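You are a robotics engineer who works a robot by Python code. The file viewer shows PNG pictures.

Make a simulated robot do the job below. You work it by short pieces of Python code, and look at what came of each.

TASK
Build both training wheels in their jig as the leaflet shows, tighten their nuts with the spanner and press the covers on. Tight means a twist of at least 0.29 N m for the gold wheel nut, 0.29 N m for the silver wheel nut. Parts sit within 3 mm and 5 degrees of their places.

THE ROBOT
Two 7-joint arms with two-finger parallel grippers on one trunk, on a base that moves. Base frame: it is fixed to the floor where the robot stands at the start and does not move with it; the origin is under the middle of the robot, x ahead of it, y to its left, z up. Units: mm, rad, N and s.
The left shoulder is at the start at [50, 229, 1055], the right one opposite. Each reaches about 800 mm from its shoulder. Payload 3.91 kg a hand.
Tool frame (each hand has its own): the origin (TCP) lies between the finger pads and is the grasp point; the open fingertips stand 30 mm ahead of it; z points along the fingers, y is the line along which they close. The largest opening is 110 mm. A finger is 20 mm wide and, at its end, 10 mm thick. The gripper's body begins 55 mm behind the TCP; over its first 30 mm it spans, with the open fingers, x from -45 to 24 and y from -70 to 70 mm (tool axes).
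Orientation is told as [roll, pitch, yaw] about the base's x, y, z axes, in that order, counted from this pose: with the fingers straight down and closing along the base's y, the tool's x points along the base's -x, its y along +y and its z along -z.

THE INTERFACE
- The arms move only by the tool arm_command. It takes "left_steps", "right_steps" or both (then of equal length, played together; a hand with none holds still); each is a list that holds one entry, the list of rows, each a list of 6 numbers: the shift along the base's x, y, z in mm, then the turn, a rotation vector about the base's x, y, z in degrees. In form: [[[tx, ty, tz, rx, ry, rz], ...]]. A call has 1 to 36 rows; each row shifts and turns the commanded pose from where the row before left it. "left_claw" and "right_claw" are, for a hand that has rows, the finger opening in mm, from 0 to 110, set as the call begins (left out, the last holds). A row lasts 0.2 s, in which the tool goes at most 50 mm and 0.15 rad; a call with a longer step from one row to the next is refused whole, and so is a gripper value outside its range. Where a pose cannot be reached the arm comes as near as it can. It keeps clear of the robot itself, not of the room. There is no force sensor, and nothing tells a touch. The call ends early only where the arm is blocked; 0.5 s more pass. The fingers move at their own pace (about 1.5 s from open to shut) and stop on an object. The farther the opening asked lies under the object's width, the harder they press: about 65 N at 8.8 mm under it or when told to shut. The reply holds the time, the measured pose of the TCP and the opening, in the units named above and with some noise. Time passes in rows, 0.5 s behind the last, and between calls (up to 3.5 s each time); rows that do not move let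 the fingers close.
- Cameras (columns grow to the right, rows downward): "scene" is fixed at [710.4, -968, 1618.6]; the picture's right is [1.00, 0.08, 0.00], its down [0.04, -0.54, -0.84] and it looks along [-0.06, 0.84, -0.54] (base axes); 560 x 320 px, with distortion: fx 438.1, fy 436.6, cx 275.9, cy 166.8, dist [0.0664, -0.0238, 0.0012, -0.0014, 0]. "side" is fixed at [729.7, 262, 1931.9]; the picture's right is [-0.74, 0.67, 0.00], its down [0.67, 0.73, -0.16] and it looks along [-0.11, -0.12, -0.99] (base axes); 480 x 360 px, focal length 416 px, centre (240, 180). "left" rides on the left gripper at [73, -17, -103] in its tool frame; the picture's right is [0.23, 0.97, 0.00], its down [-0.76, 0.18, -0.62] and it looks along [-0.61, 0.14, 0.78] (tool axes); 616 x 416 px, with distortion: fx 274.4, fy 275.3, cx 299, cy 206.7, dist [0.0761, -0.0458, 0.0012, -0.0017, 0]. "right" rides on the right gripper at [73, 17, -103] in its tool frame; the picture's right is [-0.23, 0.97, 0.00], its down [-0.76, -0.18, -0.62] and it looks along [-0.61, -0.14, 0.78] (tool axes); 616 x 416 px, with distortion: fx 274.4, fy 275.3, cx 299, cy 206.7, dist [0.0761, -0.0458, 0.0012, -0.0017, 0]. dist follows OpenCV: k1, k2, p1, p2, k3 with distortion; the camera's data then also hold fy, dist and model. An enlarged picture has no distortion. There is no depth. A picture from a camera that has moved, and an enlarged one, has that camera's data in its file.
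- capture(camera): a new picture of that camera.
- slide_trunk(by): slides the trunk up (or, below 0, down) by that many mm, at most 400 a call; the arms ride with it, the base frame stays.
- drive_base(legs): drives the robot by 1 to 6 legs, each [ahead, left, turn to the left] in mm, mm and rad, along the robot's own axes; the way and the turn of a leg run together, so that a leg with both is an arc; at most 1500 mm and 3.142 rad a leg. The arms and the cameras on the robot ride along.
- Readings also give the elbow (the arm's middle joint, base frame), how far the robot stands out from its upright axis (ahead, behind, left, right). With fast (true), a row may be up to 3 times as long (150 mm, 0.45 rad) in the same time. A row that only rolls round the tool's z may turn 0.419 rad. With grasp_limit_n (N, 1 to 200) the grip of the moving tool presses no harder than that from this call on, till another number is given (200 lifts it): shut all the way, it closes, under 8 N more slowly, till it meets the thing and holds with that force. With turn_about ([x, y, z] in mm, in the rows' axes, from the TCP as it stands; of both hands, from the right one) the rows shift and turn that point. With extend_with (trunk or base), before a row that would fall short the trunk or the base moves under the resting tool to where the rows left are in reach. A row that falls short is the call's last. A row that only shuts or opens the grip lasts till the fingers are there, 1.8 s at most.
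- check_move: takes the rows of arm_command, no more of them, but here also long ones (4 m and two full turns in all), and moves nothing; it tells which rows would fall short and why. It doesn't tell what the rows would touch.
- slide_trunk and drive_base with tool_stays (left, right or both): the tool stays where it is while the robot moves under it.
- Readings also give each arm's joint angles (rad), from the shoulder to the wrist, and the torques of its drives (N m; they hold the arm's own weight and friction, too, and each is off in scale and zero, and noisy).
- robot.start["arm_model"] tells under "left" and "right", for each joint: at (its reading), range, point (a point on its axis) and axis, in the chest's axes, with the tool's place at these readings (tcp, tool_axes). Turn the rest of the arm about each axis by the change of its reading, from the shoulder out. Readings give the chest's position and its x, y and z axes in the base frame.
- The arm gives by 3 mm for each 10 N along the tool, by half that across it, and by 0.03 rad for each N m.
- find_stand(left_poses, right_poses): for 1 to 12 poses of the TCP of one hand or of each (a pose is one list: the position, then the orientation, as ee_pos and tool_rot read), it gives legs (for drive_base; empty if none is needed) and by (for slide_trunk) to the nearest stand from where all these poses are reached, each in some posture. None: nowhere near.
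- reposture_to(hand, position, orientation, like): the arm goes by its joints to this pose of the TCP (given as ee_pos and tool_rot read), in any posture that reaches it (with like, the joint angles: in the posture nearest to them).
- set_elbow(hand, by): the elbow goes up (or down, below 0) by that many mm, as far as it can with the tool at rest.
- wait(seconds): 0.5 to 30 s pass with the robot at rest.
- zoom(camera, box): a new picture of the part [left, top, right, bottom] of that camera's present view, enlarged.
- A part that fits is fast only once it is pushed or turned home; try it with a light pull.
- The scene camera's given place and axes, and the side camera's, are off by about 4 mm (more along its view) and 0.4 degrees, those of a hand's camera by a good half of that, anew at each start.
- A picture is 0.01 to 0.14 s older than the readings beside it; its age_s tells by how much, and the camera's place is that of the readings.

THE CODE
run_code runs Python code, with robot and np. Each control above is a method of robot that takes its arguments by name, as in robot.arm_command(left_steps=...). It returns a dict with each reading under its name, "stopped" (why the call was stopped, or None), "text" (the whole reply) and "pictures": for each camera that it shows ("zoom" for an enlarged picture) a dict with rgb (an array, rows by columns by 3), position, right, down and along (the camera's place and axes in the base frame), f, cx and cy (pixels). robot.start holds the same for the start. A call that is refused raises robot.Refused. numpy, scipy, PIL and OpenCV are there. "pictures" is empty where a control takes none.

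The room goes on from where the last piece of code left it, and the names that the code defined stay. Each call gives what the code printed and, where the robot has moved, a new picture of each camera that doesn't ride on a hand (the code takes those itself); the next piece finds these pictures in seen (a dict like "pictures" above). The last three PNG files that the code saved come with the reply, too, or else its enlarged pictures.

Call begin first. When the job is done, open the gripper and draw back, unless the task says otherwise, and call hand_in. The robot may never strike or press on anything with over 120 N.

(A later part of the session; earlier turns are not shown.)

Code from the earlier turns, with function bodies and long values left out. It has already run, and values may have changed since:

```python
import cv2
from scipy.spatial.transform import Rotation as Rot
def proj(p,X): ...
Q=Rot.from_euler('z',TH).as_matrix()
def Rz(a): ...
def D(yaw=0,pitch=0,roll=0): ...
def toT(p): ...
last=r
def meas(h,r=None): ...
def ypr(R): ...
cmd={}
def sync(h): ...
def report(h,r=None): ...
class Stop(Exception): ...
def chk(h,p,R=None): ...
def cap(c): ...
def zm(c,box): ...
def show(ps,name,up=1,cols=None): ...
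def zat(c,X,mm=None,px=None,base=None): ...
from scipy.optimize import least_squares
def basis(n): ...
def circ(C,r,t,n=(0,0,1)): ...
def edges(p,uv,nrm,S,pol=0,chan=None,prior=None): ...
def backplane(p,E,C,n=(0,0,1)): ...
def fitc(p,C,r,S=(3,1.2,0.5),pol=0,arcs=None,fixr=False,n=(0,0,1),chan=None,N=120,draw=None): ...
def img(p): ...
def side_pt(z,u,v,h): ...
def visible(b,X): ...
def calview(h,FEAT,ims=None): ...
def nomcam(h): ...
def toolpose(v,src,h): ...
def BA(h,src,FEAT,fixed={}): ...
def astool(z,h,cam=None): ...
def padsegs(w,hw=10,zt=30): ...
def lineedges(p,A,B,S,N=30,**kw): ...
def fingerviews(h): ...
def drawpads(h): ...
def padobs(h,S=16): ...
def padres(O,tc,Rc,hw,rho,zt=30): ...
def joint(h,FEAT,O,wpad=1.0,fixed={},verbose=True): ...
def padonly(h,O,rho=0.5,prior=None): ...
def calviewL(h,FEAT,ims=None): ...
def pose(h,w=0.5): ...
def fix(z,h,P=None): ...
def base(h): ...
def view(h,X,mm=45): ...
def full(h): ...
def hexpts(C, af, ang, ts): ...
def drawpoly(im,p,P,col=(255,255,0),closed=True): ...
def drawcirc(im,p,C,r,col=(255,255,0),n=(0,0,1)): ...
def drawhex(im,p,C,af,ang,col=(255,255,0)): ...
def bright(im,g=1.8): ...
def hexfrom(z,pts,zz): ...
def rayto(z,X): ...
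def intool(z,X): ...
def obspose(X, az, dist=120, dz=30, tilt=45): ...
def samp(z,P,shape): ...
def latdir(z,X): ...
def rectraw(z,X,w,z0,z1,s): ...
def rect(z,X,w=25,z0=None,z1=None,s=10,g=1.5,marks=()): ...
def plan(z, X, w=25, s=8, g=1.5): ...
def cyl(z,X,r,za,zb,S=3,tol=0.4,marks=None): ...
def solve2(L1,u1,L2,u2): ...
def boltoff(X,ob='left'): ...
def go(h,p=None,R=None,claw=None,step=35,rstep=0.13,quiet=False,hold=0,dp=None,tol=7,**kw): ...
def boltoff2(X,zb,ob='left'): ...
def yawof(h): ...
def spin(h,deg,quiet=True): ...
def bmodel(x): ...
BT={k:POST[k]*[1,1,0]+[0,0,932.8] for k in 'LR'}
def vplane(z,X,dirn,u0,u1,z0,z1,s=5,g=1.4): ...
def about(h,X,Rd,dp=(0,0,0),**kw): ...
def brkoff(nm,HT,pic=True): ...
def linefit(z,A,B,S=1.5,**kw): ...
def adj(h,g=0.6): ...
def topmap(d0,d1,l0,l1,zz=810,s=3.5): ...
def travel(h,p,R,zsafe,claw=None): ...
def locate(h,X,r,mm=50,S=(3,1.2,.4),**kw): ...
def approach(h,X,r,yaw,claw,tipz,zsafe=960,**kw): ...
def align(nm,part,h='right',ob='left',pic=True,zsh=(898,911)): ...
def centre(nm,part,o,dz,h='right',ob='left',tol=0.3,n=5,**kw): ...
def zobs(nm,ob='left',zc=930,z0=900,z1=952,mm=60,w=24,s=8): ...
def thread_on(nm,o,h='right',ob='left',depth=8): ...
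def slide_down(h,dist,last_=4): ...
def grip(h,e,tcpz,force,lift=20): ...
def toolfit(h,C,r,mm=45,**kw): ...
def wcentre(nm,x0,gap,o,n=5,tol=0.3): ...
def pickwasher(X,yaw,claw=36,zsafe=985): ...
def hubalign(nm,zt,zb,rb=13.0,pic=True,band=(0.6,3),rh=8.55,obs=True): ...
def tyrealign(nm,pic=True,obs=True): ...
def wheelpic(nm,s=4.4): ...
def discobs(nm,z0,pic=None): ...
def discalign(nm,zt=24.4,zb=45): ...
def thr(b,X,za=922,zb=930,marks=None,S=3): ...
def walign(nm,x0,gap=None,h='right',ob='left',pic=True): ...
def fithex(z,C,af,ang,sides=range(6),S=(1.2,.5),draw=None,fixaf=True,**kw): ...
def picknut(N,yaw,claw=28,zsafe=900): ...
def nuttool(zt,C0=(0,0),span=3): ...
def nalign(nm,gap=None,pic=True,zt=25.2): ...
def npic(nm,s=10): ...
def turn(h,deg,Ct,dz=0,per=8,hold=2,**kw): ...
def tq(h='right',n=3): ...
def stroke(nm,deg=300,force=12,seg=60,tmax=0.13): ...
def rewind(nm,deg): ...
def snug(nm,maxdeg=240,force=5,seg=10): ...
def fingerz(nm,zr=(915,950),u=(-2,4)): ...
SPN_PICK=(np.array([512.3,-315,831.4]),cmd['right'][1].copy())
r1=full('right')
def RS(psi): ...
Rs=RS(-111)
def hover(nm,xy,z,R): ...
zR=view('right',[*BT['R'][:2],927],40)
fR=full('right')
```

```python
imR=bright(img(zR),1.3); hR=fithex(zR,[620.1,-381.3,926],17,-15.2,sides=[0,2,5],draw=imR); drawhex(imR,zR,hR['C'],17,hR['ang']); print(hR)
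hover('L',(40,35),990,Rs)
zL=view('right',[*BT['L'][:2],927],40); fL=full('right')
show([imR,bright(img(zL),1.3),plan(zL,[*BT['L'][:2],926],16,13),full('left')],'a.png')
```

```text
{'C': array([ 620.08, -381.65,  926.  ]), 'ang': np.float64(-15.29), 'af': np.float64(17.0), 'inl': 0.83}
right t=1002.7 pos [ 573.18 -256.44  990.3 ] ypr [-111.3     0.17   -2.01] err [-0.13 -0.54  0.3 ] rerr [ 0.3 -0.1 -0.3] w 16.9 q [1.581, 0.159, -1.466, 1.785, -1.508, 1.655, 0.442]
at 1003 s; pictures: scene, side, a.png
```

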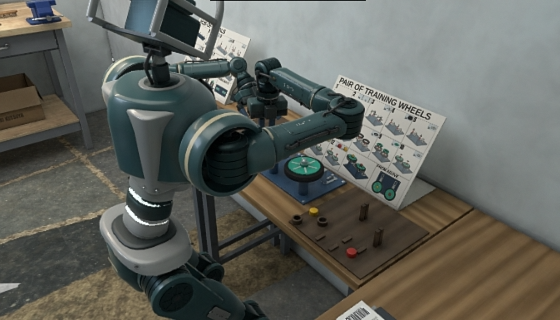

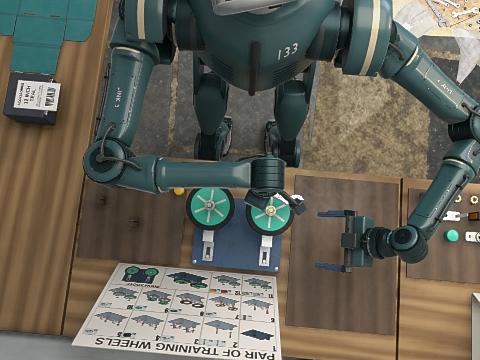

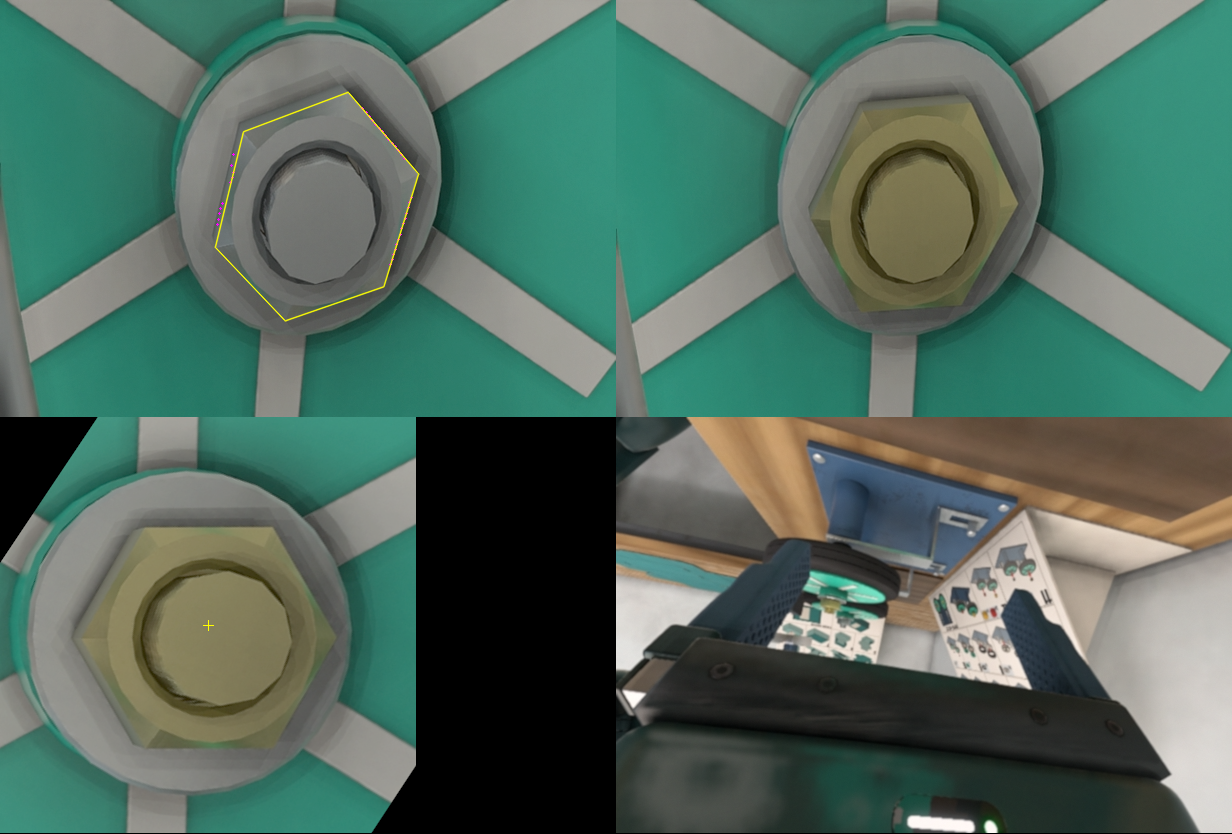

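```python
report('left'); print(last['chest position'], last['trunk travel left (down, up)'])
imL=bright(img(zL),1.3); hL=fithex(zL,[619.4,-231.1,926.5],17,30,draw=imL); drawhex(imL,zL,hL['C'],17,hL['ang']); print(hL)
c=fitc(zL,[619.4,-231.1,928.5],7.6,S=(1,.5),draw=imL); print(c)
show([imL],'a.png',up=1.5)
print(last['text'])
```

```text
left t=1002.7 pos [680.27 -89.46 942.8 ] ypr [-89.87 -45.03   0.17] err [ 0.27  0.54 -0.2 ] rerr [-0.03 -0.12  0.25] w 109.2 q [1.014, 1.045, -1.044, 1.693, 1.993, -1.232, -1.107] 
[365.5, -76.0, 1143.6] [-365.0, 138.0]
{'C': array([ 619.31, -231.08,  926.5 ]), 'ang': np.float64(30.11), 'af': np.float64(16.99), 'inl': 0.92}
{'C': array([ 619.31, -230.9 ,  928.5 ]), 'r': 7.89272966956186, 'inl': np.float64(0.77), 'rms': 0.022}
time_s: 1002.7
left_ee_pos: [561.3, 394.6, 942.8]
left_tool_rot: [0.003, -0.786, -0.825]
left_gripper_width: 109.2
left_joint angles: [1.014, 1.045, -1.044, 1.693, 1.993, -1.232, -1.107]
left_joint torques: [9.5, 3.65, 5.8, 1.94, 0.7, 0.35, 0.05]
left_elbow: [177.4, 416.7, 1063.6]
right_ee_pos: [595.5, 199.2, 990.3]
right_tool_rot: [-0.035, 0.003, -1.199]
right_gripper_width: 16.9
right_joint angles: [1.581, 0.159, -1.466, 1.785, -1.508, 1.655, 0.442]
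right_joint torques: [12.41, 1.56, 6.51, 0.25, 0.02, -0.05, 0.07]
right_elbow: [805.7, -17.5, 1151.0]
right joints allow a turn about the tool's z of: [2.618, -3.316]
trunk travel left (down, up): [-365.0, 138.0]
robot x, y, heading: [364.0, -72.7, 0.751]
stands out: [533.0, 295.0, 558.0, 309.0]
chest position: [365.5, -76.0, 1143.6]
chest axes: [[0.7314, 0.6819, -0.0001], [-0.6819, 0.7314, 0.0001], [0.0001, 0.0, 1.0]]
at 1003 s; pictures: a.png
```

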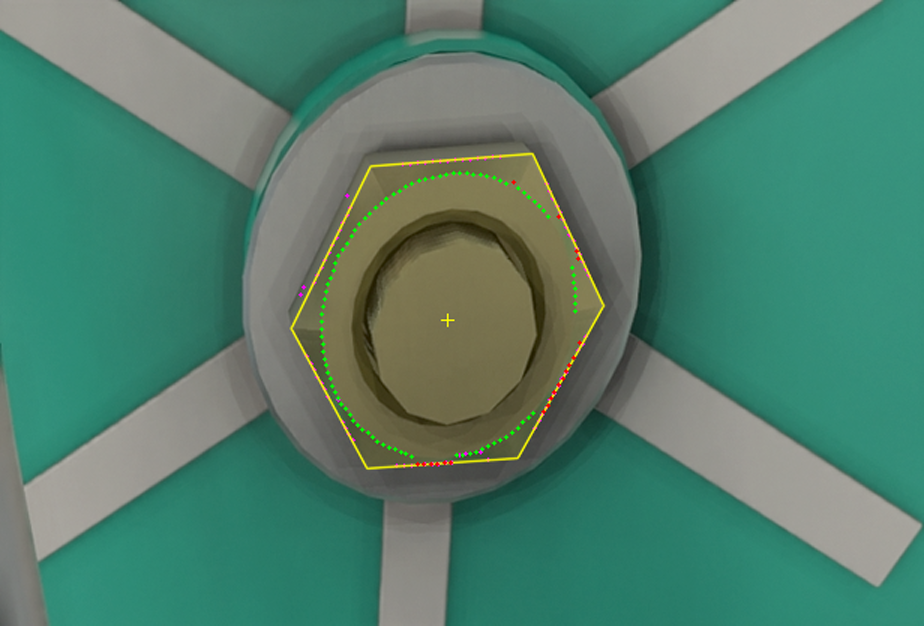

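```python
J=SPN_PICK[1].T@(np.array([507.7,-402,800.])-SPN_PICK[0]); print('J',J)
NUT={'L':np.array([619.6,-231.1,926.5]),'R':np.array([620.0,-381.3,926.5])}
JOFF=16.0   # jaw direction = psi+180+JOFF
def jawpose(nm,phi,back,zb,lat=0):
    R=RS(phi-180-JOFF); u=np.array([np.cos(np.radians(phi)),np.sin(np.radians(phi)),0]); v=np.array([-u[1],u[0],0])
    X=NUT[nm]*[1,1,0]+[0,0,zb]-back*u+lat*v
    return X-R@J,R
p,R=jawpose('L',90.1,30,960); go('right',p,R,step=15,hold=1,quiet=True)
p,R=jawpose('L',90.1,30,936); go('right',p,R,step=8,hold=2)
go('left',[636.5,-90,965],step=20,quiet=True)
go('left',[636.5,-140,1000],D(-90,-15),step=20,hold=2)
z=view('left',[619.6,-250,935],60)
show([full('left'),bright(img(z),1.3),plan(z,[619.6,-255,943],35,6,g=1.3)],'a.png')
```

```text
J [87.18 -0.62 31.22]
right t=1005.6 pos [ 595.48 -345.96  967.  ] ypr [-106.08   -0.17   -1.78] err [-1.95 -0.62 -0.4 ] rerr [-0.09 -0.2  -0.19] w 16.9 q [1.529, 0.438, -1.482, 1.925, -1.552, 1.648, 0.204] 
left t=1008.4 pos [ 635.72 -139.24 1000.2 ] ypr [-89.75 -14.73   0.23] err [-0.78  0.76  0.2 ] rerr [ 0.28 -0.22  0.3 ] w 109.2 q [1.332, 0.86, -1.147, 1.967, 1.637, -1.621, -0.485]
at 1008 s; pictures: scene, side, a.png
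```

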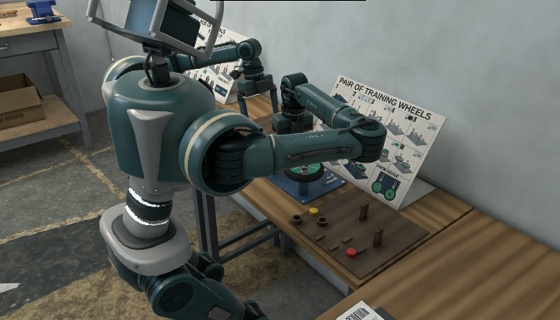

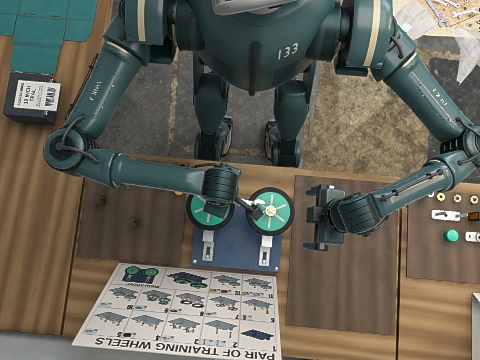

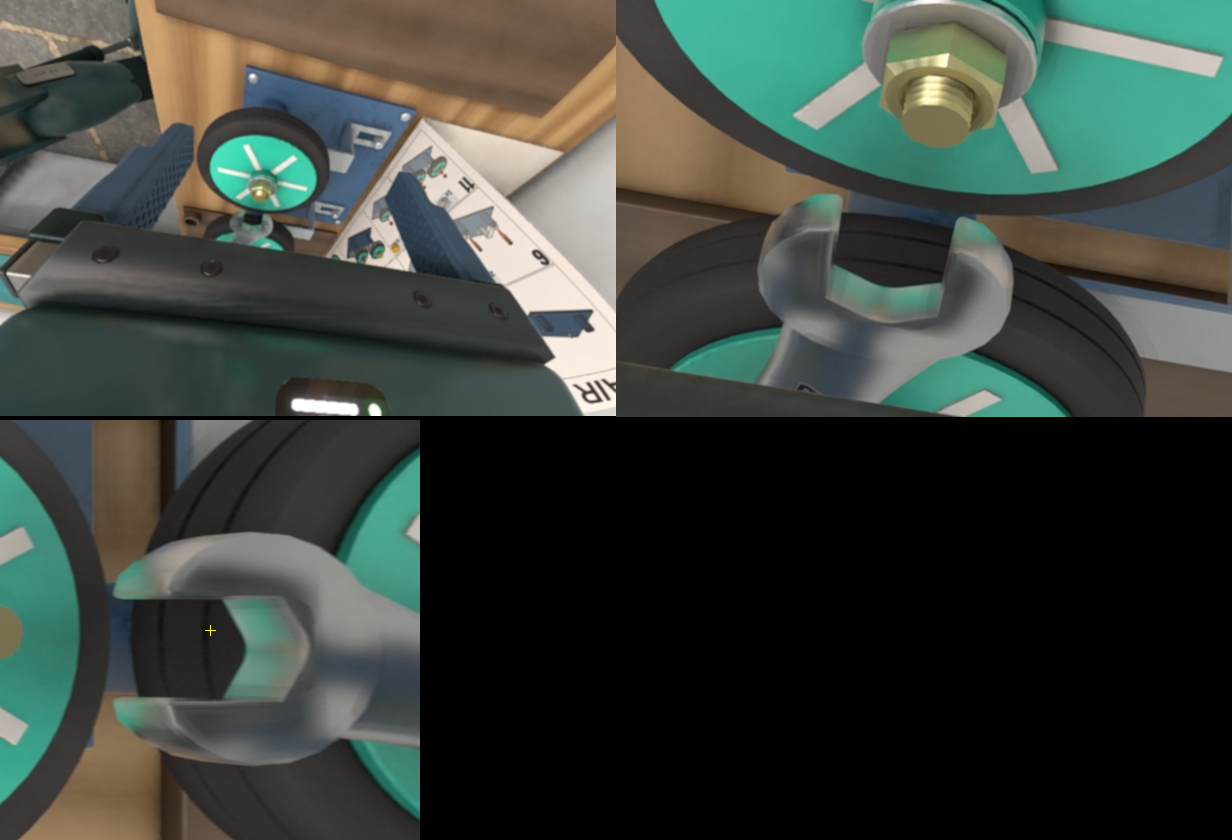

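```python
zE=view('left',[618,-255,938],40); PE=pose('right')
imE=plan(zE,[616.5,-255,936],25,16,g=1.3)
for dd in (625.2,607.9):
    print(linefit(zE,[dd,-251,936],[dd,-263,936],S=1.2))
go('left',[636.5,-100,975],D(-90,-35),step=20,quiet=True)
go('left',[636.5,-118,930],D(-90,-45),step=15,hold=2)
zH=view('left',[618,-245,932],40)
show([imE,rect(zH,[619.6,-240,930],25,910,950,s=16,g=1.3)],'a.png')
show([full('left'),bright(img(zH),1.3)],'b.png'); print(zH['position'],zE['position'])
```

```text
(np.float64(-0.18), np.float64(-90.32), np.float64(0.012))
(np.float64(-0.03), np.float64(-90.32), np.float64(0.008))
left t=1010.6 pos [ 636.6  -118.04  930.  ] ypr [-90.15 -44.52   0.69] err [ 0.1  -0.04  0.  ] rerr [ 0.48 -0.49  0.33] w 109.2 q [0.941, 1.107, -1.051, 1.904, 1.922, -1.114, -0.997] 
[618.33   7.01 951.31] [ 617.93  -41.87 1080.93]
at 1011 s; pictures: scene, side, a.png, b.png
```

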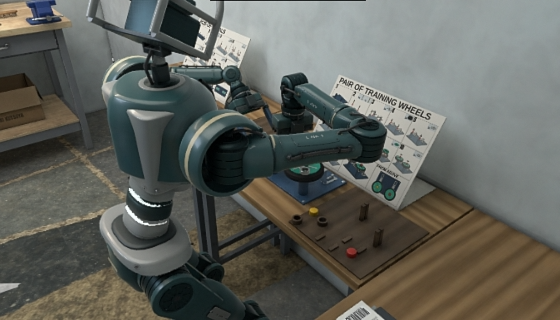

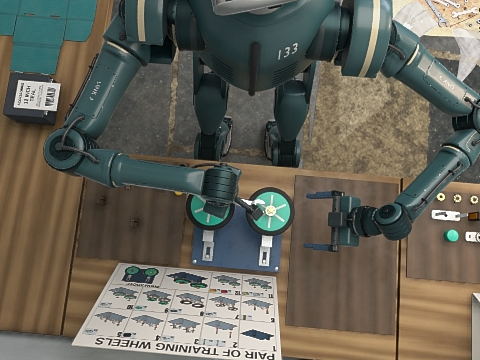

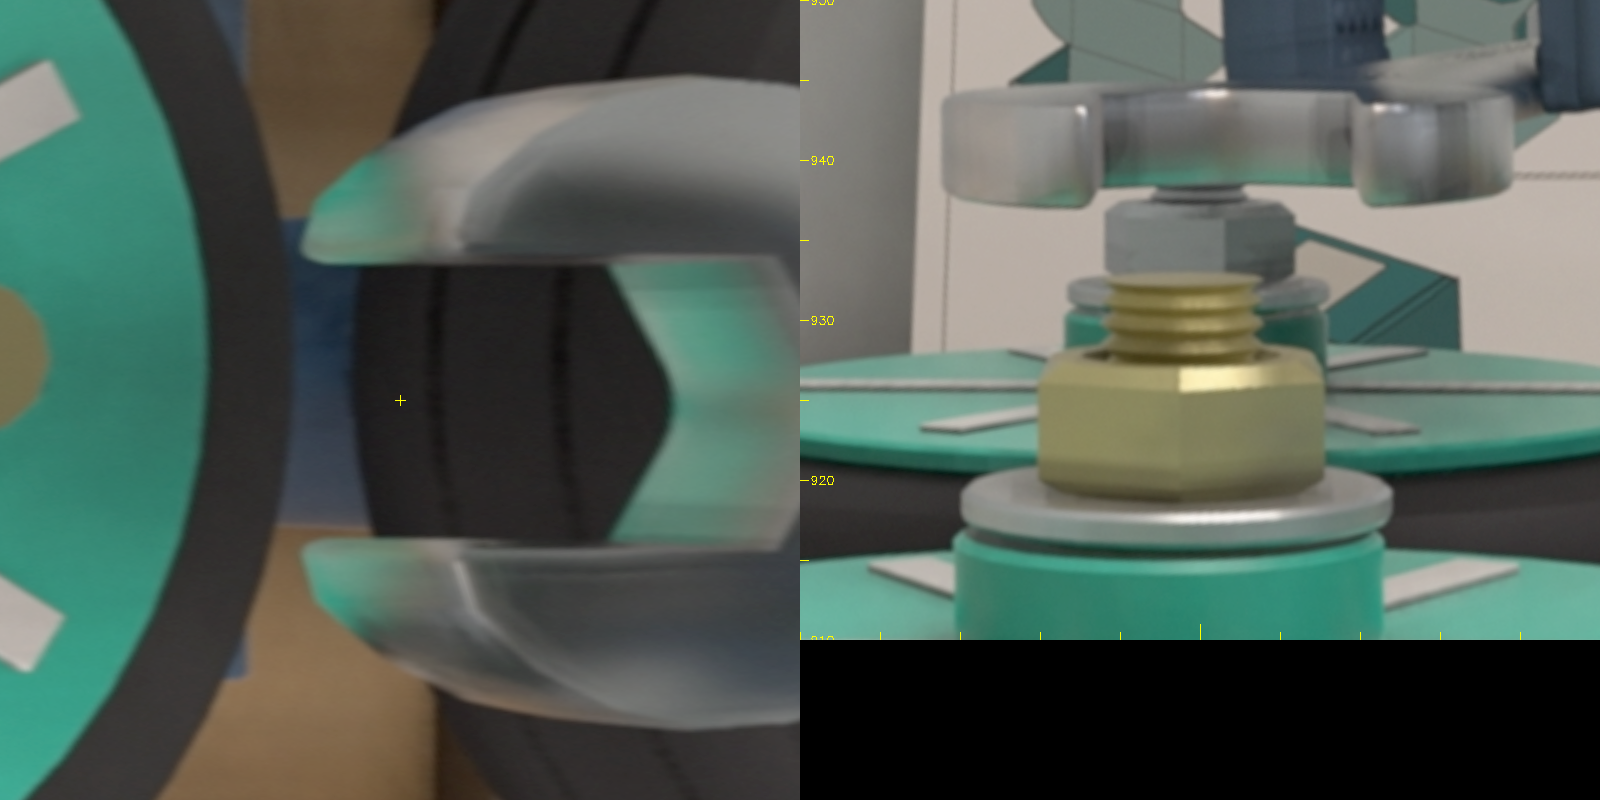

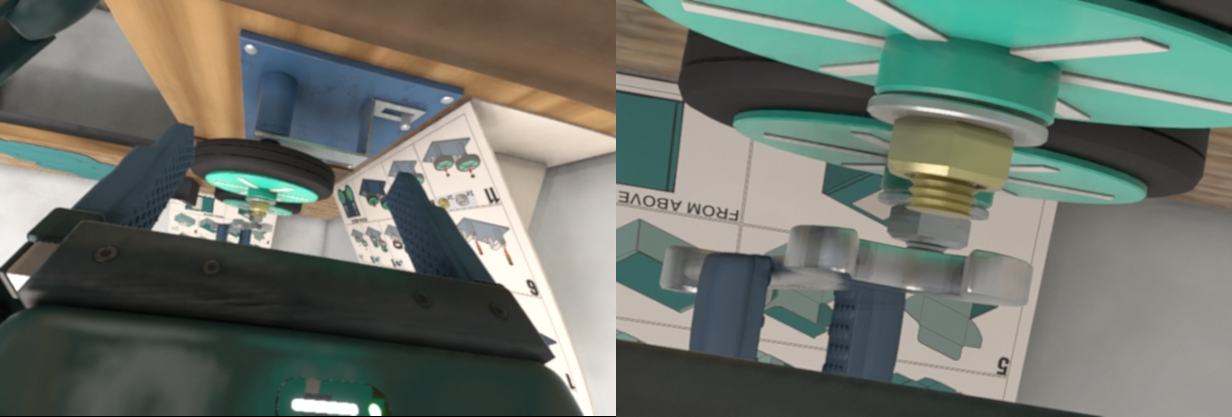

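```python
def uedge(z,X,u0,za,zb,S=1.0):
    """upright edge near u0 (mm, in the upright plane through X facing the camera)"""
    s=20; im,us,vs=rectraw(z,X,26,za,zb,s); pr=im.astype(float).mean(0)
    pr=cv2.GaussianBlur(pr[None],(0,0),1.5)[0]; g=np.linalg.norm(np.gradient(pr,axis=0),axis=1)
    uu=(np.arange(len(g))+.5)/s-26; m=np.abs(uu-u0)<S; k=np.where(m)[0][np.argmax(g[m])]
    w=g[k-3:k+4]**2; return round(float((uu[k-3:k+4]*w).sum()/w.sum()),2),round(float(g[k]),1)
go('right',dp=[2.95,0,-8],step=4,hold=1,quiet=True)
go('right',dp=[0,0,-6.2],step=3,hold=2)
z=view('left',[619.6,-240,926],40)
X=np.array([620.7,-231.1,925])
show([rect(z,X,25,910,945,s=20,g=1.3)],'a.png')
print([uedge(z,X,u,922,926) for u in (-8.5,8.5)],[uedge(z,X,u,925.5,928,2) for u in (-17.3,17.3)])
```

```text
right t=1012.7 pos [ 599.91 -345.28  953.8 ] ypr [-106.14   -0.29   -1.78] err [-0.47  0.07  0.6 ] rerr [-0.2  -0.17 -0.24] w 16.9 q [1.504, 0.44, -1.501, 1.915, -1.583, 1.627, 0.192] 
[(-8.33, 6.4), (9.03, 6.1)] [(-16.72, 3.7), (17.72, 1.7)]
at 1013 s; pictures: scene, side, a.png
```

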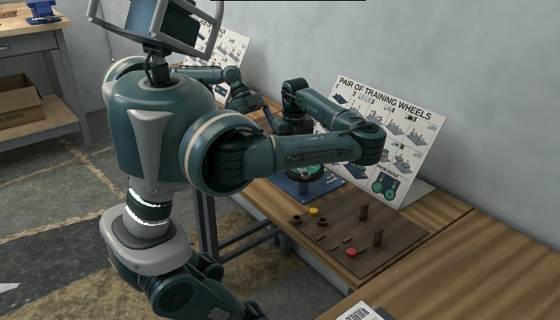

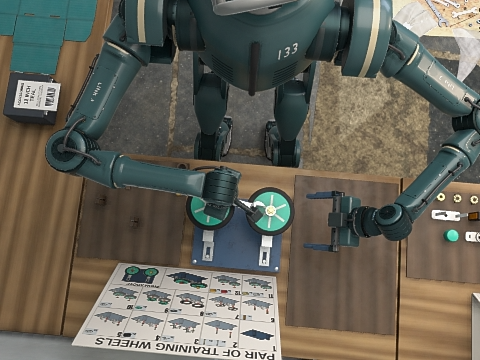

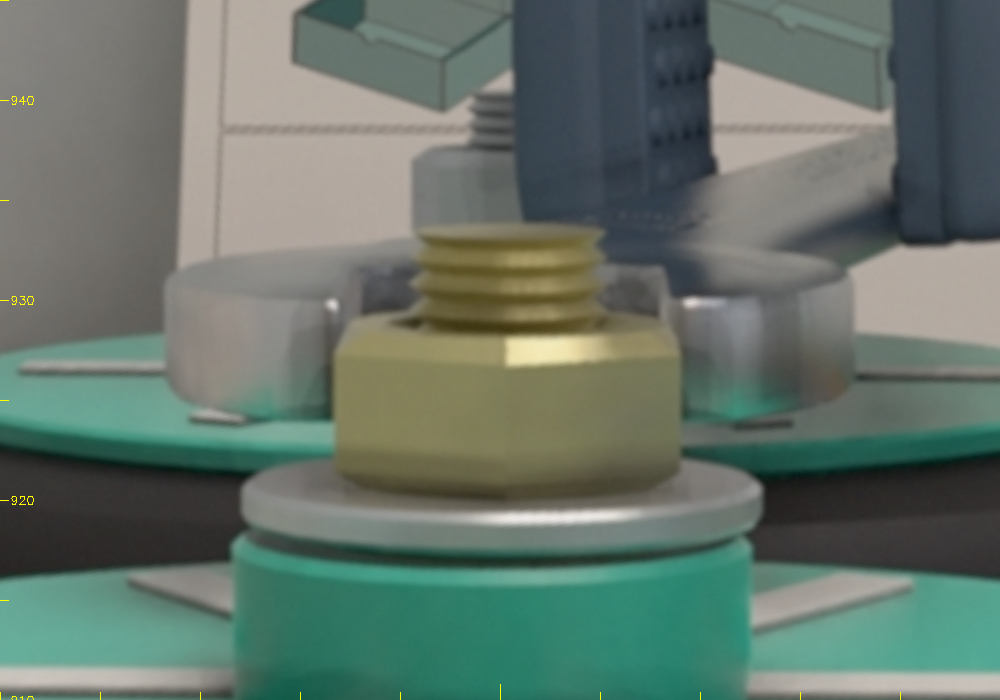

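```python
go('left',[636.5,-110,965],D(-90,-35),step=20,quiet=True)
go('left',[637.5,-150,1000],D(-90,-12),step=15,hold=2,quiet=True)
def jview(nm,zz=928.5,w=28,s=11,mm=45):
    X=np.array([*NUT[nm][:2],zz]); z=view('left',X+[0,-6,0],mm); return z,plan(z,X,w,s,g=1.3)
def btop(z,nm,C=None):
    C=np.array([*NUT[nm][:2],932.9]) if C is None else C
    f=fitc(z,C,4.5,S=(2,1,.5)); return f
z0,i0=jview('L'); b0=btop(z0,'L'); print(b0)
T0=tq(n=3); print(T0)
go('right',dp=[0,10,0],step=2.5,hold=2)
z1,i1=jview('L'); print(btop(z1,'L',b0['C'])); print(tq()-T0)
show([i0,i1],'a.png')
```

```text
{'C': array([ 620.16, -231.26,  932.9 ]), 'r': 4.901799501750575, 'inl': np.float64(0.9), 'rms': 0.044}
[12.15  1.07  6.62  0.19  0.06 -0.   -0.  ]
right t=1017.4 pos [ 598.58 -335.49  953.5 ] ypr [-106.08   -0.11   -1.78] err [-1.8  -0.15  0.3 ] rerr [-0.03 -0.22 -0.19] w 16.9 q [1.504, 0.407, -1.501, 1.895, -1.585, 1.627, 0.206] 
{'C': array([ 620.1 , -231.15,  932.9 ]), 'r': 4.907875599276328, 'inl': np.float64(0.91), 'rms': 0.047}
[ 0.25  0.24 -0.04  0.22  0.02  0.04 -0.  ]
at 1018 s; pictures: scene, side, a.png
```

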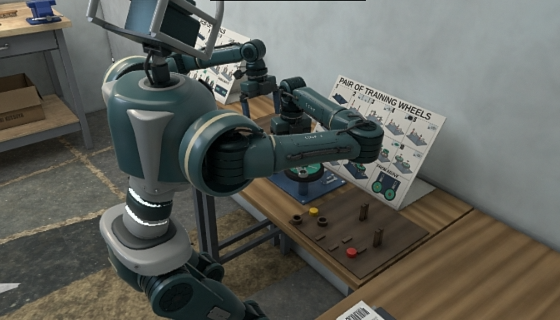

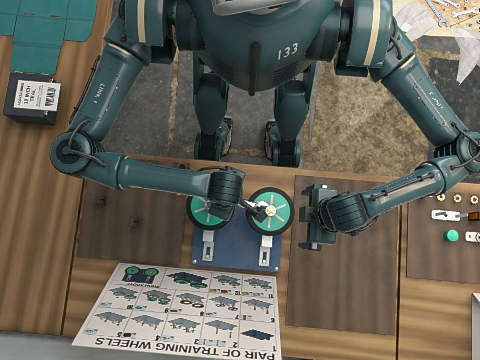

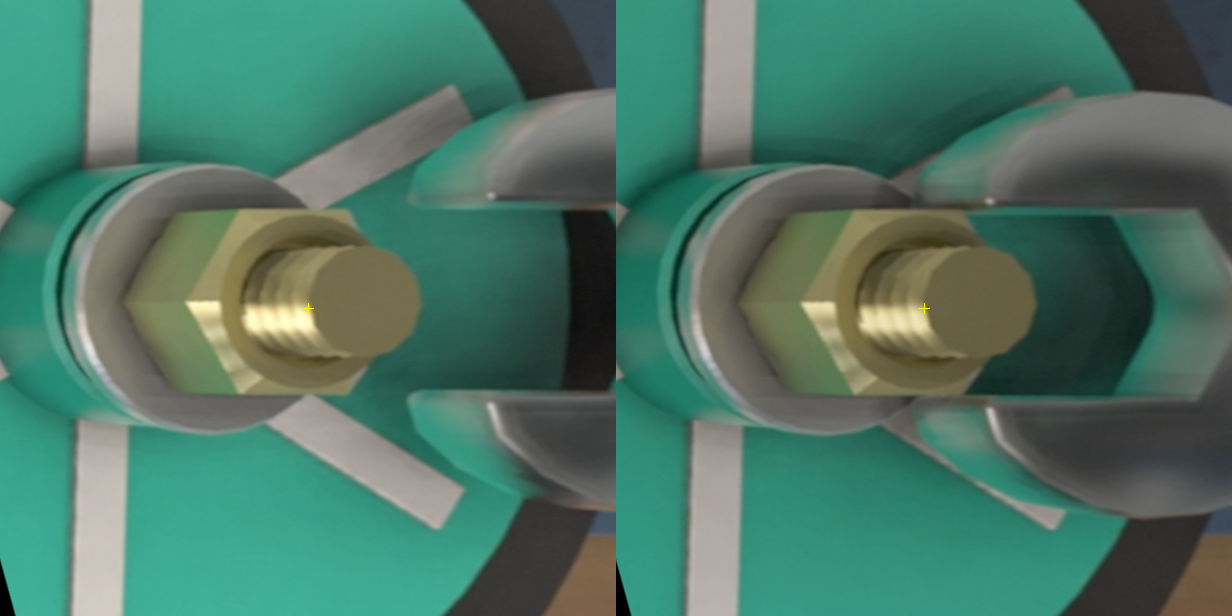

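```python
ims=[]
for k in range(2):
    go('right',dp=[0.1,3,0],step=1.5,hold=1,quiet=True)
    z1,i1=jview('L'); b=btop(z1,'L',b0['C']); print(b['C']-b0['C'],tq(n=2)-T0); ims.append(i1)
    if np.linalg.norm(b['C']-b0['C'])>0.9: break
show(ims,'a.png')
```

```text
[-0.01  0.18  0.  ] [ 0.54 -0.22  0.21  0.01 -0.02  0.04  0.05]
[0.02 0.3  0.  ] [ 0.64 -0.39 -0.03 -0.15 -0.11  0.05  0.02]
at 1022 s; pictures: scene, side, a.png
```

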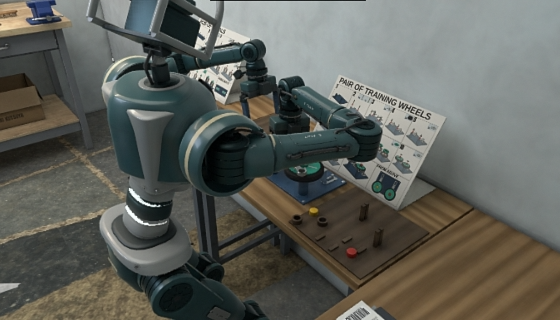

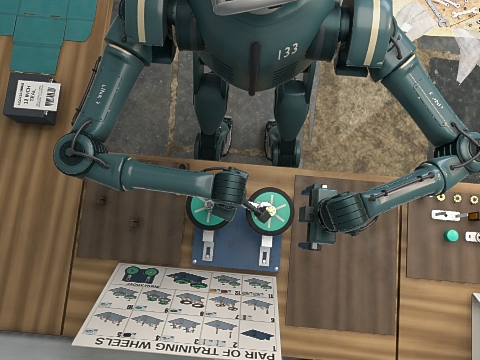

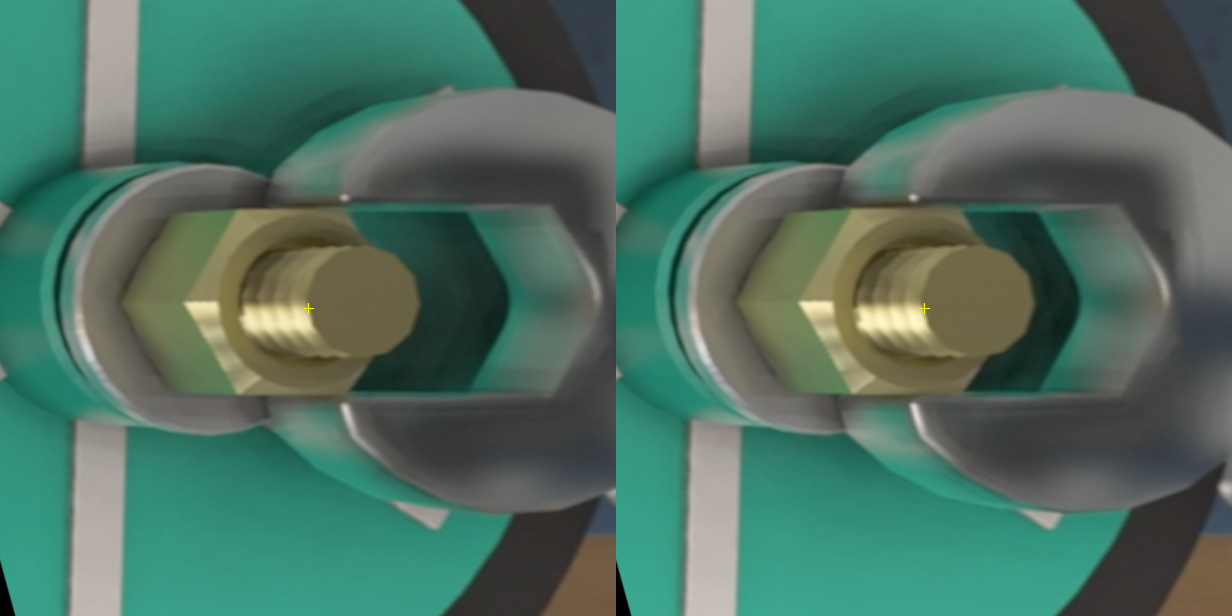

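```python
ims=[]
for k,dl in enumerate((4,4,3.5)):
    go('right',dp=[0,dl,0],step=1.5,hold=1,quiet=True)
    z1,i1=jview('L'); b=btop(z1,'L',b0['C']); print(b['C']-b0['C'],tq(n=2)-T0); ims.append(i1)
    if np.linalg.norm(b['C']-b0['C'])>0.9: break
show(ims[-2:],'a.png'); report('right')
```

```text
[0.02 0.17 0.  ] [ 0.28 -0.24  0.08  0.16 -0.01  0.02  0.02]
[0.01 0.17 0.  ] [ 0.34  0.43 -0.04  0.04 -0.1  -0.01  0.06]
[0.05 0.33 0.  ] [ 0.46 -0.31  0.13  0.12 -0.19 -0.01  0.07]
right t=1025.6 pos [ 599.53 -317.76  953.5 ] ypr [-106.03   -0.11   -1.83] err [-1.05  0.08  0.3 ] rerr [-0.02 -0.16 -0.13] w 16.9 q [1.506, 0.349, -1.503, 1.854, -1.587, 1.627, 0.218]
at 1026 s; pictures: scene, side, a.png
```

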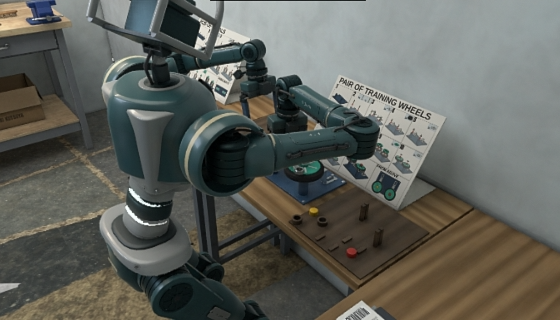

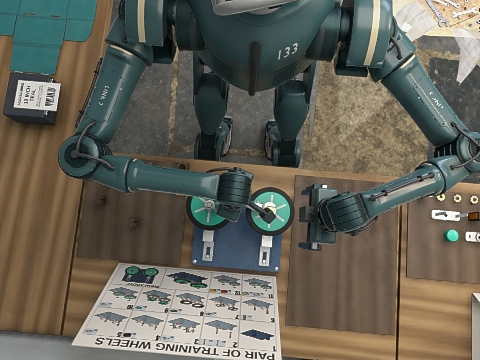

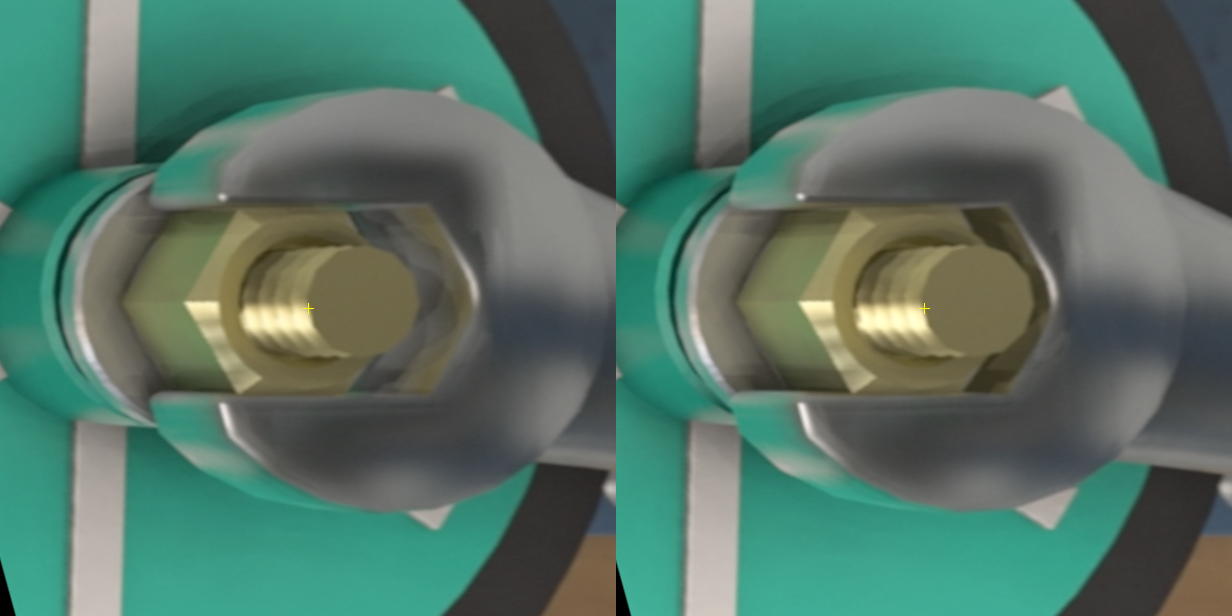

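```python
AM=robot.start['arm_model']; print({k:(v if k!='joints' else '...') for k,v in AM['right'].items()} if isinstance(AM['right'],dict) else AM['right'])
print(str(AM['right'])[:900])
```

```text
{'at': [1.70344, 0.61802, -1.14843, 1.86227, -1.30219, 2.00992, -1.81375], 'range': [[-1.15192, 2.96706], [-0.40143, 2.56563], [-2.56563, 2.56563], [0.03491, 2.51327], [-2.86234, 2.86234], [-2.00713, 2.00713], [-3.00197, 3.00197]], 'point': [[50.0, -164.6, 0.0], [50.0, -229.0, 0.0], [125.1, -282.9, 10.0], [309.8, -393.8, 43.0], [348.9, -316.3, 88.6], [393.3, -137.1, 175.3], [393.3, -137.0, 120.3]], 'axis': [[0.0, -1.0, 0.0], [0.1323, 0.0, -0.9912], [0.8078, -0.5795, 0.1078], [-0.3562, -0.3341, 0.8726], [0.2177, 0.8785, 0.4252], [-0.9706, 0.2405, 0.0], [0.0, 0.0001, -1.0]], 'slides': [False, False, False, False, False, False, False], 'tcp': [393.3, -137.0, -14.7], 'tool_axes': [[-1.0, 0.0, 0.0], [0.0, 1.0, 0.0001], [0.0, 0.0001, -1.0]]}
{'at': [1.70344, 0.61802, -1.14843, 1.86227, -1.30219, 2.00992, -1.81375], 'range': [[-1.15192, 2.96706], [-0.40143, 2.56563], [-2.56563, 2.56563], [0.03491, 2.51327], [-2.86234, 2.86234], [-2.00713, 2.00713], [-3.00197, 3.00197]], 'point': [[50.0, -164.6, 0.0], [50.0, -229.0, 0.0], [125.1, -282.9, 10.0], [309.8, -393.8, 43.0], [348.9, -316.3, 88.6], [393.3, -137.1, 175.3], [393.3, -137.0, 120.3]], 'axis': [[0.0, -1.0, 0.0], [0.1323, 0.0, -0.9912], [0.8078, -0.5795, 0.1078], [-0.3562, -0.3341, 0.8726], [0.2177, 0.8785, 0.4252], [-0.9706, 0.2405, 0.0], [0.0, 0.0001, -1.0]], 'slides': [False, False, False, False, False, False, False], 'tcp': [393.3, -137.0, -14.7], 'tool_axes': [[-1.0, 0.0, 0.0], [0.0, 1.0, 0.0001], [0.0, 0.0001, -1.0]]}
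at 1026 s; pictures: none, as the robot has not moved
```

```python
def axes(h,r=None):
    r=r or last; m=AM[h]; q=np.array(r[h+'_joint angles']); Rc=np.eye(3); tc=np.zeros(3); P=[];A=[]
    for i in range(7):
        a=np.array(m['axis'][i]); a=a/np.linalg.norm(a); p=np.array(m['point'][i])
        P.append(Rc@p+tc); A.append(Rc@a)
        Ri=Rot.from_rotvec(a*(q[i]-m['at'][i])).as_matrix(); tc=tc+Rc@(p-Ri@p); Rc=Rc@Ri
    C=np.array(r['chest axes']).T; o=np.array(r['chest position'])
    f=lambda x:Q.T@(C@x+o)
    return np.array([f(p) for p in P]),np.array([Q.T@C@a for a in A]),f(Rc@np.array(m['tcp'])+tc)
SIG=np.array([.5,.5,.3,.25,.06,.04,.025])
def wrench(dT,Ct,h='right',full_=False):
    P,A,tcp=axes(h); X=tcp+meas(h)[1]@Ct; Jm=np.array([np.r_[np.cross(a,(X-p)/1000),a[2]] for p,a in zip(P,A)])
    W=Jm/SIG[:,None]; x=np.linalg.lstsq(W,dT/SIG,rcond=None)[0]
    if full_: return x,np.sqrt(np.diag(np.linalg.inv(W.T@W)))
    return x
print(axes('right')[2],meas('right')[0])
go('right',dp=[-0.1,0.8,0],step=1.5,hold=1,quiet=True)
ps=np.mean([meas('right',robot.wait(seconds=0.5))[0] for i in range(4)],0)
Ct=meas('right')[1].T@(np.array([619.4,-231.1,924.5])-ps); print(ps,Ct)
T1=tq(n=4); print(T1,wrench(T1-T0,Ct,full_=True))
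TL=[]; tot=0
def tstep(nm,deg,n=3):
    global tot
    turn('right',deg,Ct,per=1.5,hold=1); tot+=deg
    T=tq(n=n); z,i=jview(nm); b=btop(z,nm,b0['C']); w=wrench(T-T1,Ct)
    print(f"tot {tot:.1f} yaw {ypr(meas('right')[1])[0]:.2f} dq567 {(T-T1)[4:]} F {w[:3]} Mz {w[3]:.3f} bolt {(b['C']-b0['C'])[:2]} w {last['right_gripper_width']}")
    TL.append((nm,tot,T,w,z)); return w,b['C']-b0['C'],i,(T-T1)[6]
ims=[]
for k in range(4):
    w,db,i,t7=tstep('L',-3); ims.append(i)
    if t7>0.35 or np.linalg.norm(db)>1.2: break
show(ims[-2:],'a.png')
```

```text
[ 600.33 -318.24  952.65] [ 599.53 -317.76  953.5 ]
[ 599.89 -316.56  952.7 ] [87.6  -4.17 28.08]
[12.3   0.92  6.5   0.35 -0.   -0.    0.02] (array([ 0.18,  0.07, -0.19, -0.  ]), array([0.27, 0.37, 0.79, 0.03]))
tot -3.0 yaw -108.89 dq567 [-0.17 -0.14  0.13] F [0.75 0.29 0.86] Mz -0.076 bolt [0.23 0.45] w 16.9
tot -6.0 yaw -111.98 dq567 [-0.02 -0.17  0.06] F [0.08 0.69 0.29] Mz -0.069 bolt [0.03 0.54] w 16.9
tot -9.0 yaw -115.25 dq567 [-0.09 -0.3   0.1 ] F [0.18 0.72 1.66] Mz -0.111 bolt [0.18 0.1 ] w 16.9
tot -12.0 yaw -118.12 dq567 [-0.13 -0.35  0.06] F [0.39 1.31 0.84] Mz -0.075 bolt [0.16 0.55] w 16.9
at 1037 s; pictures: scene, side, a.png
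```

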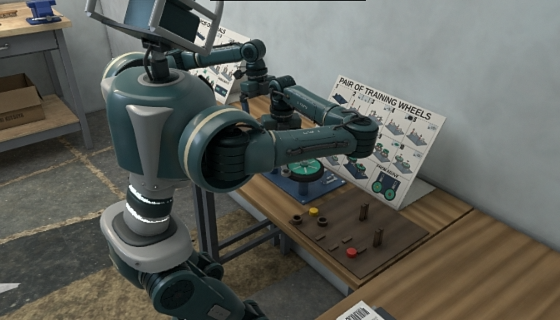

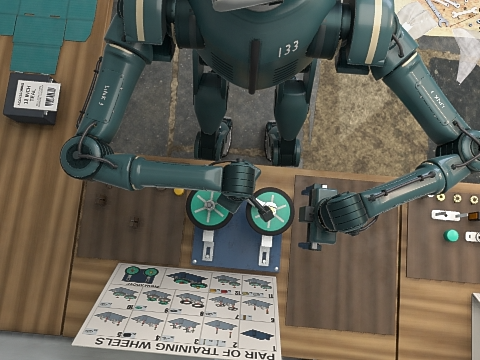

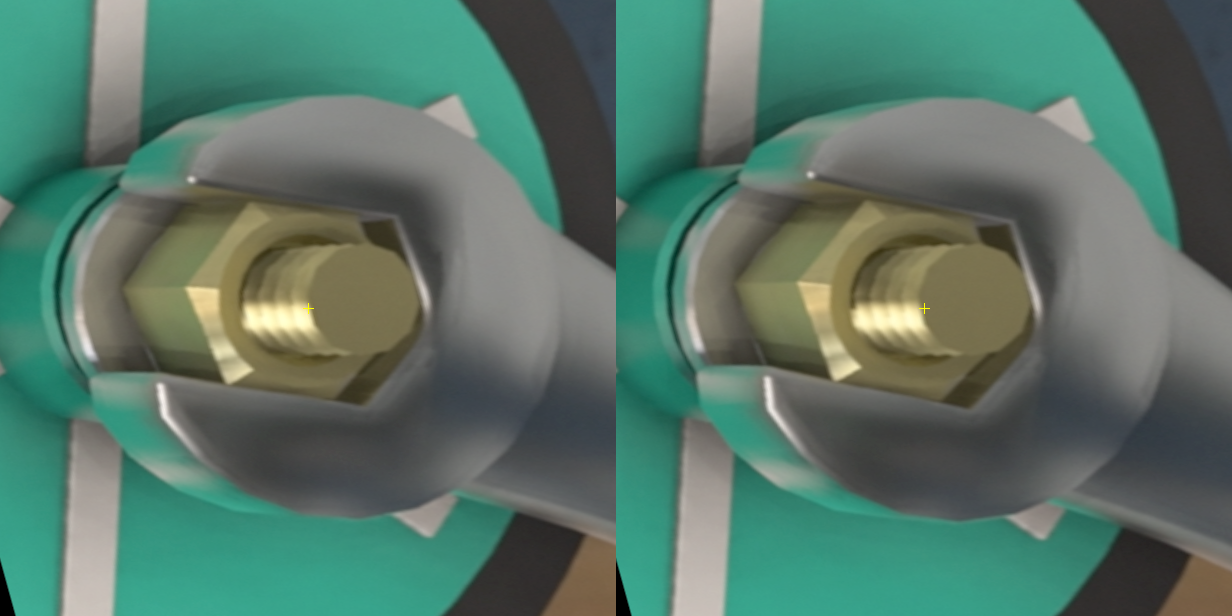

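```python
ims=[]
for k in range(6):
    w,db,i,t7=tstep('L',-4); ims.append(i)
    if t7>0.4 or -w[3]>0.4 or np.linalg.norm(db)>1.2: break
show(ims[-2:],'a.png')
```

```text
tot -16.0 yaw -122.24 dq567 [-0.04 -0.37  0.05] F [-0.01  1.27  1.13] Mz -0.110 bolt [0.15 0.25] w 16.9
tot -20.0 yaw -126.08 dq567 [ 0.06 -0.2  -0.  ] F [-0.49  0.69  0.73] Mz -0.066 bolt [-0.04  0.35] w 16.9
tot -24.0 yaw -129.86 dq567 [-0.03  0.03  0.08] F [-0.05 -0.38  0.81] Mz -0.065 bolt [0.07 0.11] w 16.9
tot -28.0 yaw -133.93 dq567 [-0.27  0.1   0.19] F [ 1.12 -0.55  0.51] Mz -0.086 bolt [ 0.24 -0.62] w 16.9
tot -32.0 yaw -138.00 dq567 [-0.2   0.28  0.21] F [ 1.15 -0.9  -0.99] Mz -0.078 bolt [ 0.57 -0.26] w 16.9
tot -36.0 yaw -142.06 dq567 [-0.49 -0.01  0.18] F [ 2.54  0.8  -1.78] Mz -0.083 bolt [ 0.38 -0.35] w 16.9
at 1048 s; pictures: scene, side, a.png
```

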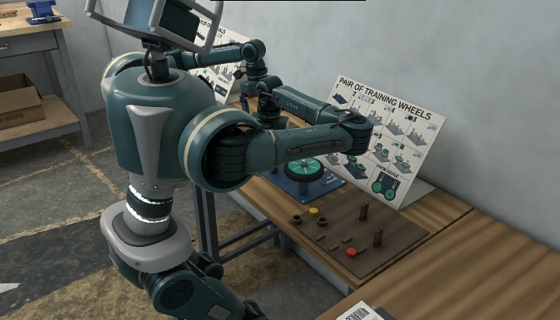

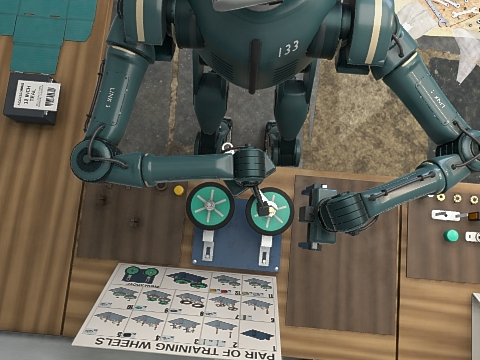

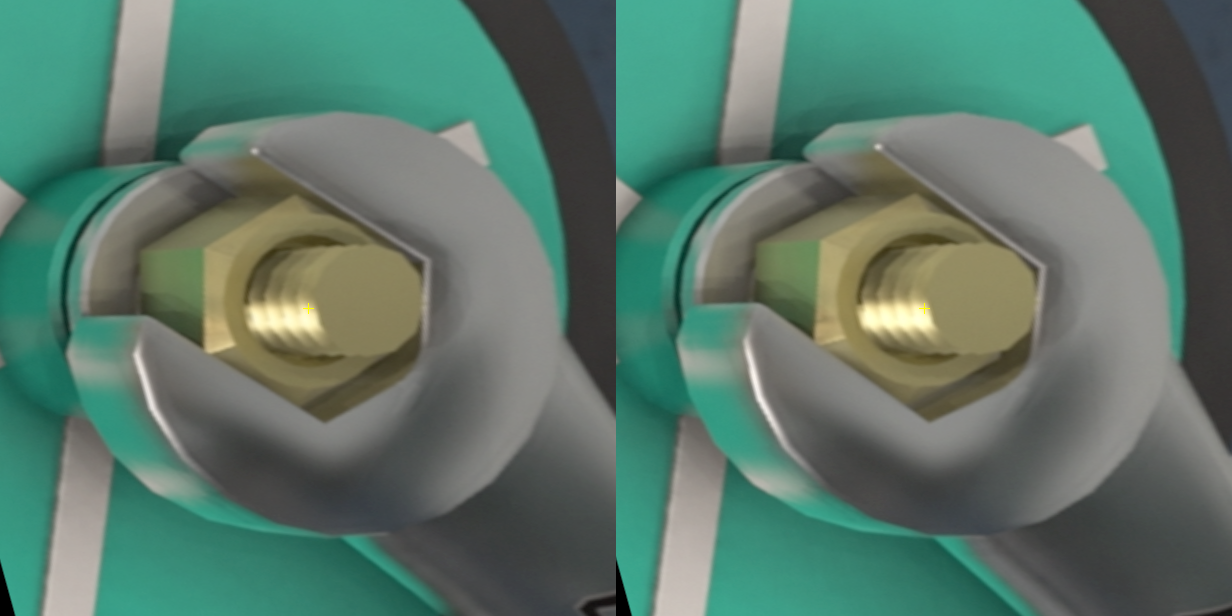

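```python
def bphase(z,C,n=12,arcs=None):
    f=fitc(z,C,4.9,S=(1,.5)); C=f['C']; r=f['r']
    t=np.linspace(0,2*np.pi,240,endpoint=False); P=C+r*np.c_[np.cos(t),np.sin(t),0*t]
    uv=proj(z,P); out=proj(z,C+(r+.1)*np.c_[np.cos(t),np.sin(t),0*t])-uv; nr=out/np.linalg.norm(out,axis=1)[:,None]
    sc=z['f']/((C-z['position'])@z['along'])
    E,b,ok=edges(z,uv,nr,max(2,0.5*sc),0,None)
    X=backplane(z,E[ok],C)-C; rr=np.hypot(X[:,0],X[:,1])-r; th=np.arctan2(X[:,1],X[:,0])
    A=np.c_[np.cos(n*th),np.sin(n*th),np.ones(len(th)),np.cos(th),np.sin(th),np.cos(2*th),np.sin(2*th)]
    s=least_squares(lambda q:A@q-rr,np.zeros(7),loss='cauchy',f_scale=0.05).x
    return round(np.degrees(np.arctan2(s[1],s[0]))/n,1),round(np.hypot(s[0],s[1]),3)
print('start',[bphase(z0,b0['C'],n) for n in (10,12,14,16)])
for nm,t_,T,w,z in TL: print(t_,[bphase(z,b0['C'],n) for n in (12,)])
ims=[plan(z,[620.2,-231.2,932.9],8,19,g=1.3) for z in [z0]+[t[4] for t in TL[::1]]]
show(ims[:12],'a.png',cols=4)
```

```text
start [(np.float64(15.5), np.float64(0.017)), (np.float64(-3.8), np.float64(0.056)), (np.float64(11.7), np.float64(0.021)), (np.float64(-11.2), np.float64(0.015))]
-3 [(np.float64(-4.3), np.float64(0.054))]
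-6 [(np.float64(-4.4), np.float64(0.062))]
-9 [(np.float64(-3.9), np.float64(0.065))]
-12 [(np.float64(-4.1), np.float64(0.058))]
-16 [(np.float64(-3.9), np.float64(0.059))]
-20 [(np.float64(-4.4), np.float64(0.058))]
-24 [(np.float64(-3.6), np.float64(0.059))]
-28 [(np.float64(-3.8), np.float64(0.036))]
-32 [(np.float64(14.7), np.float64(0.03))]
-36 [(np.float64(-2.1), np.float64(0.029))]
at 1048 s; pictures: a.png
```

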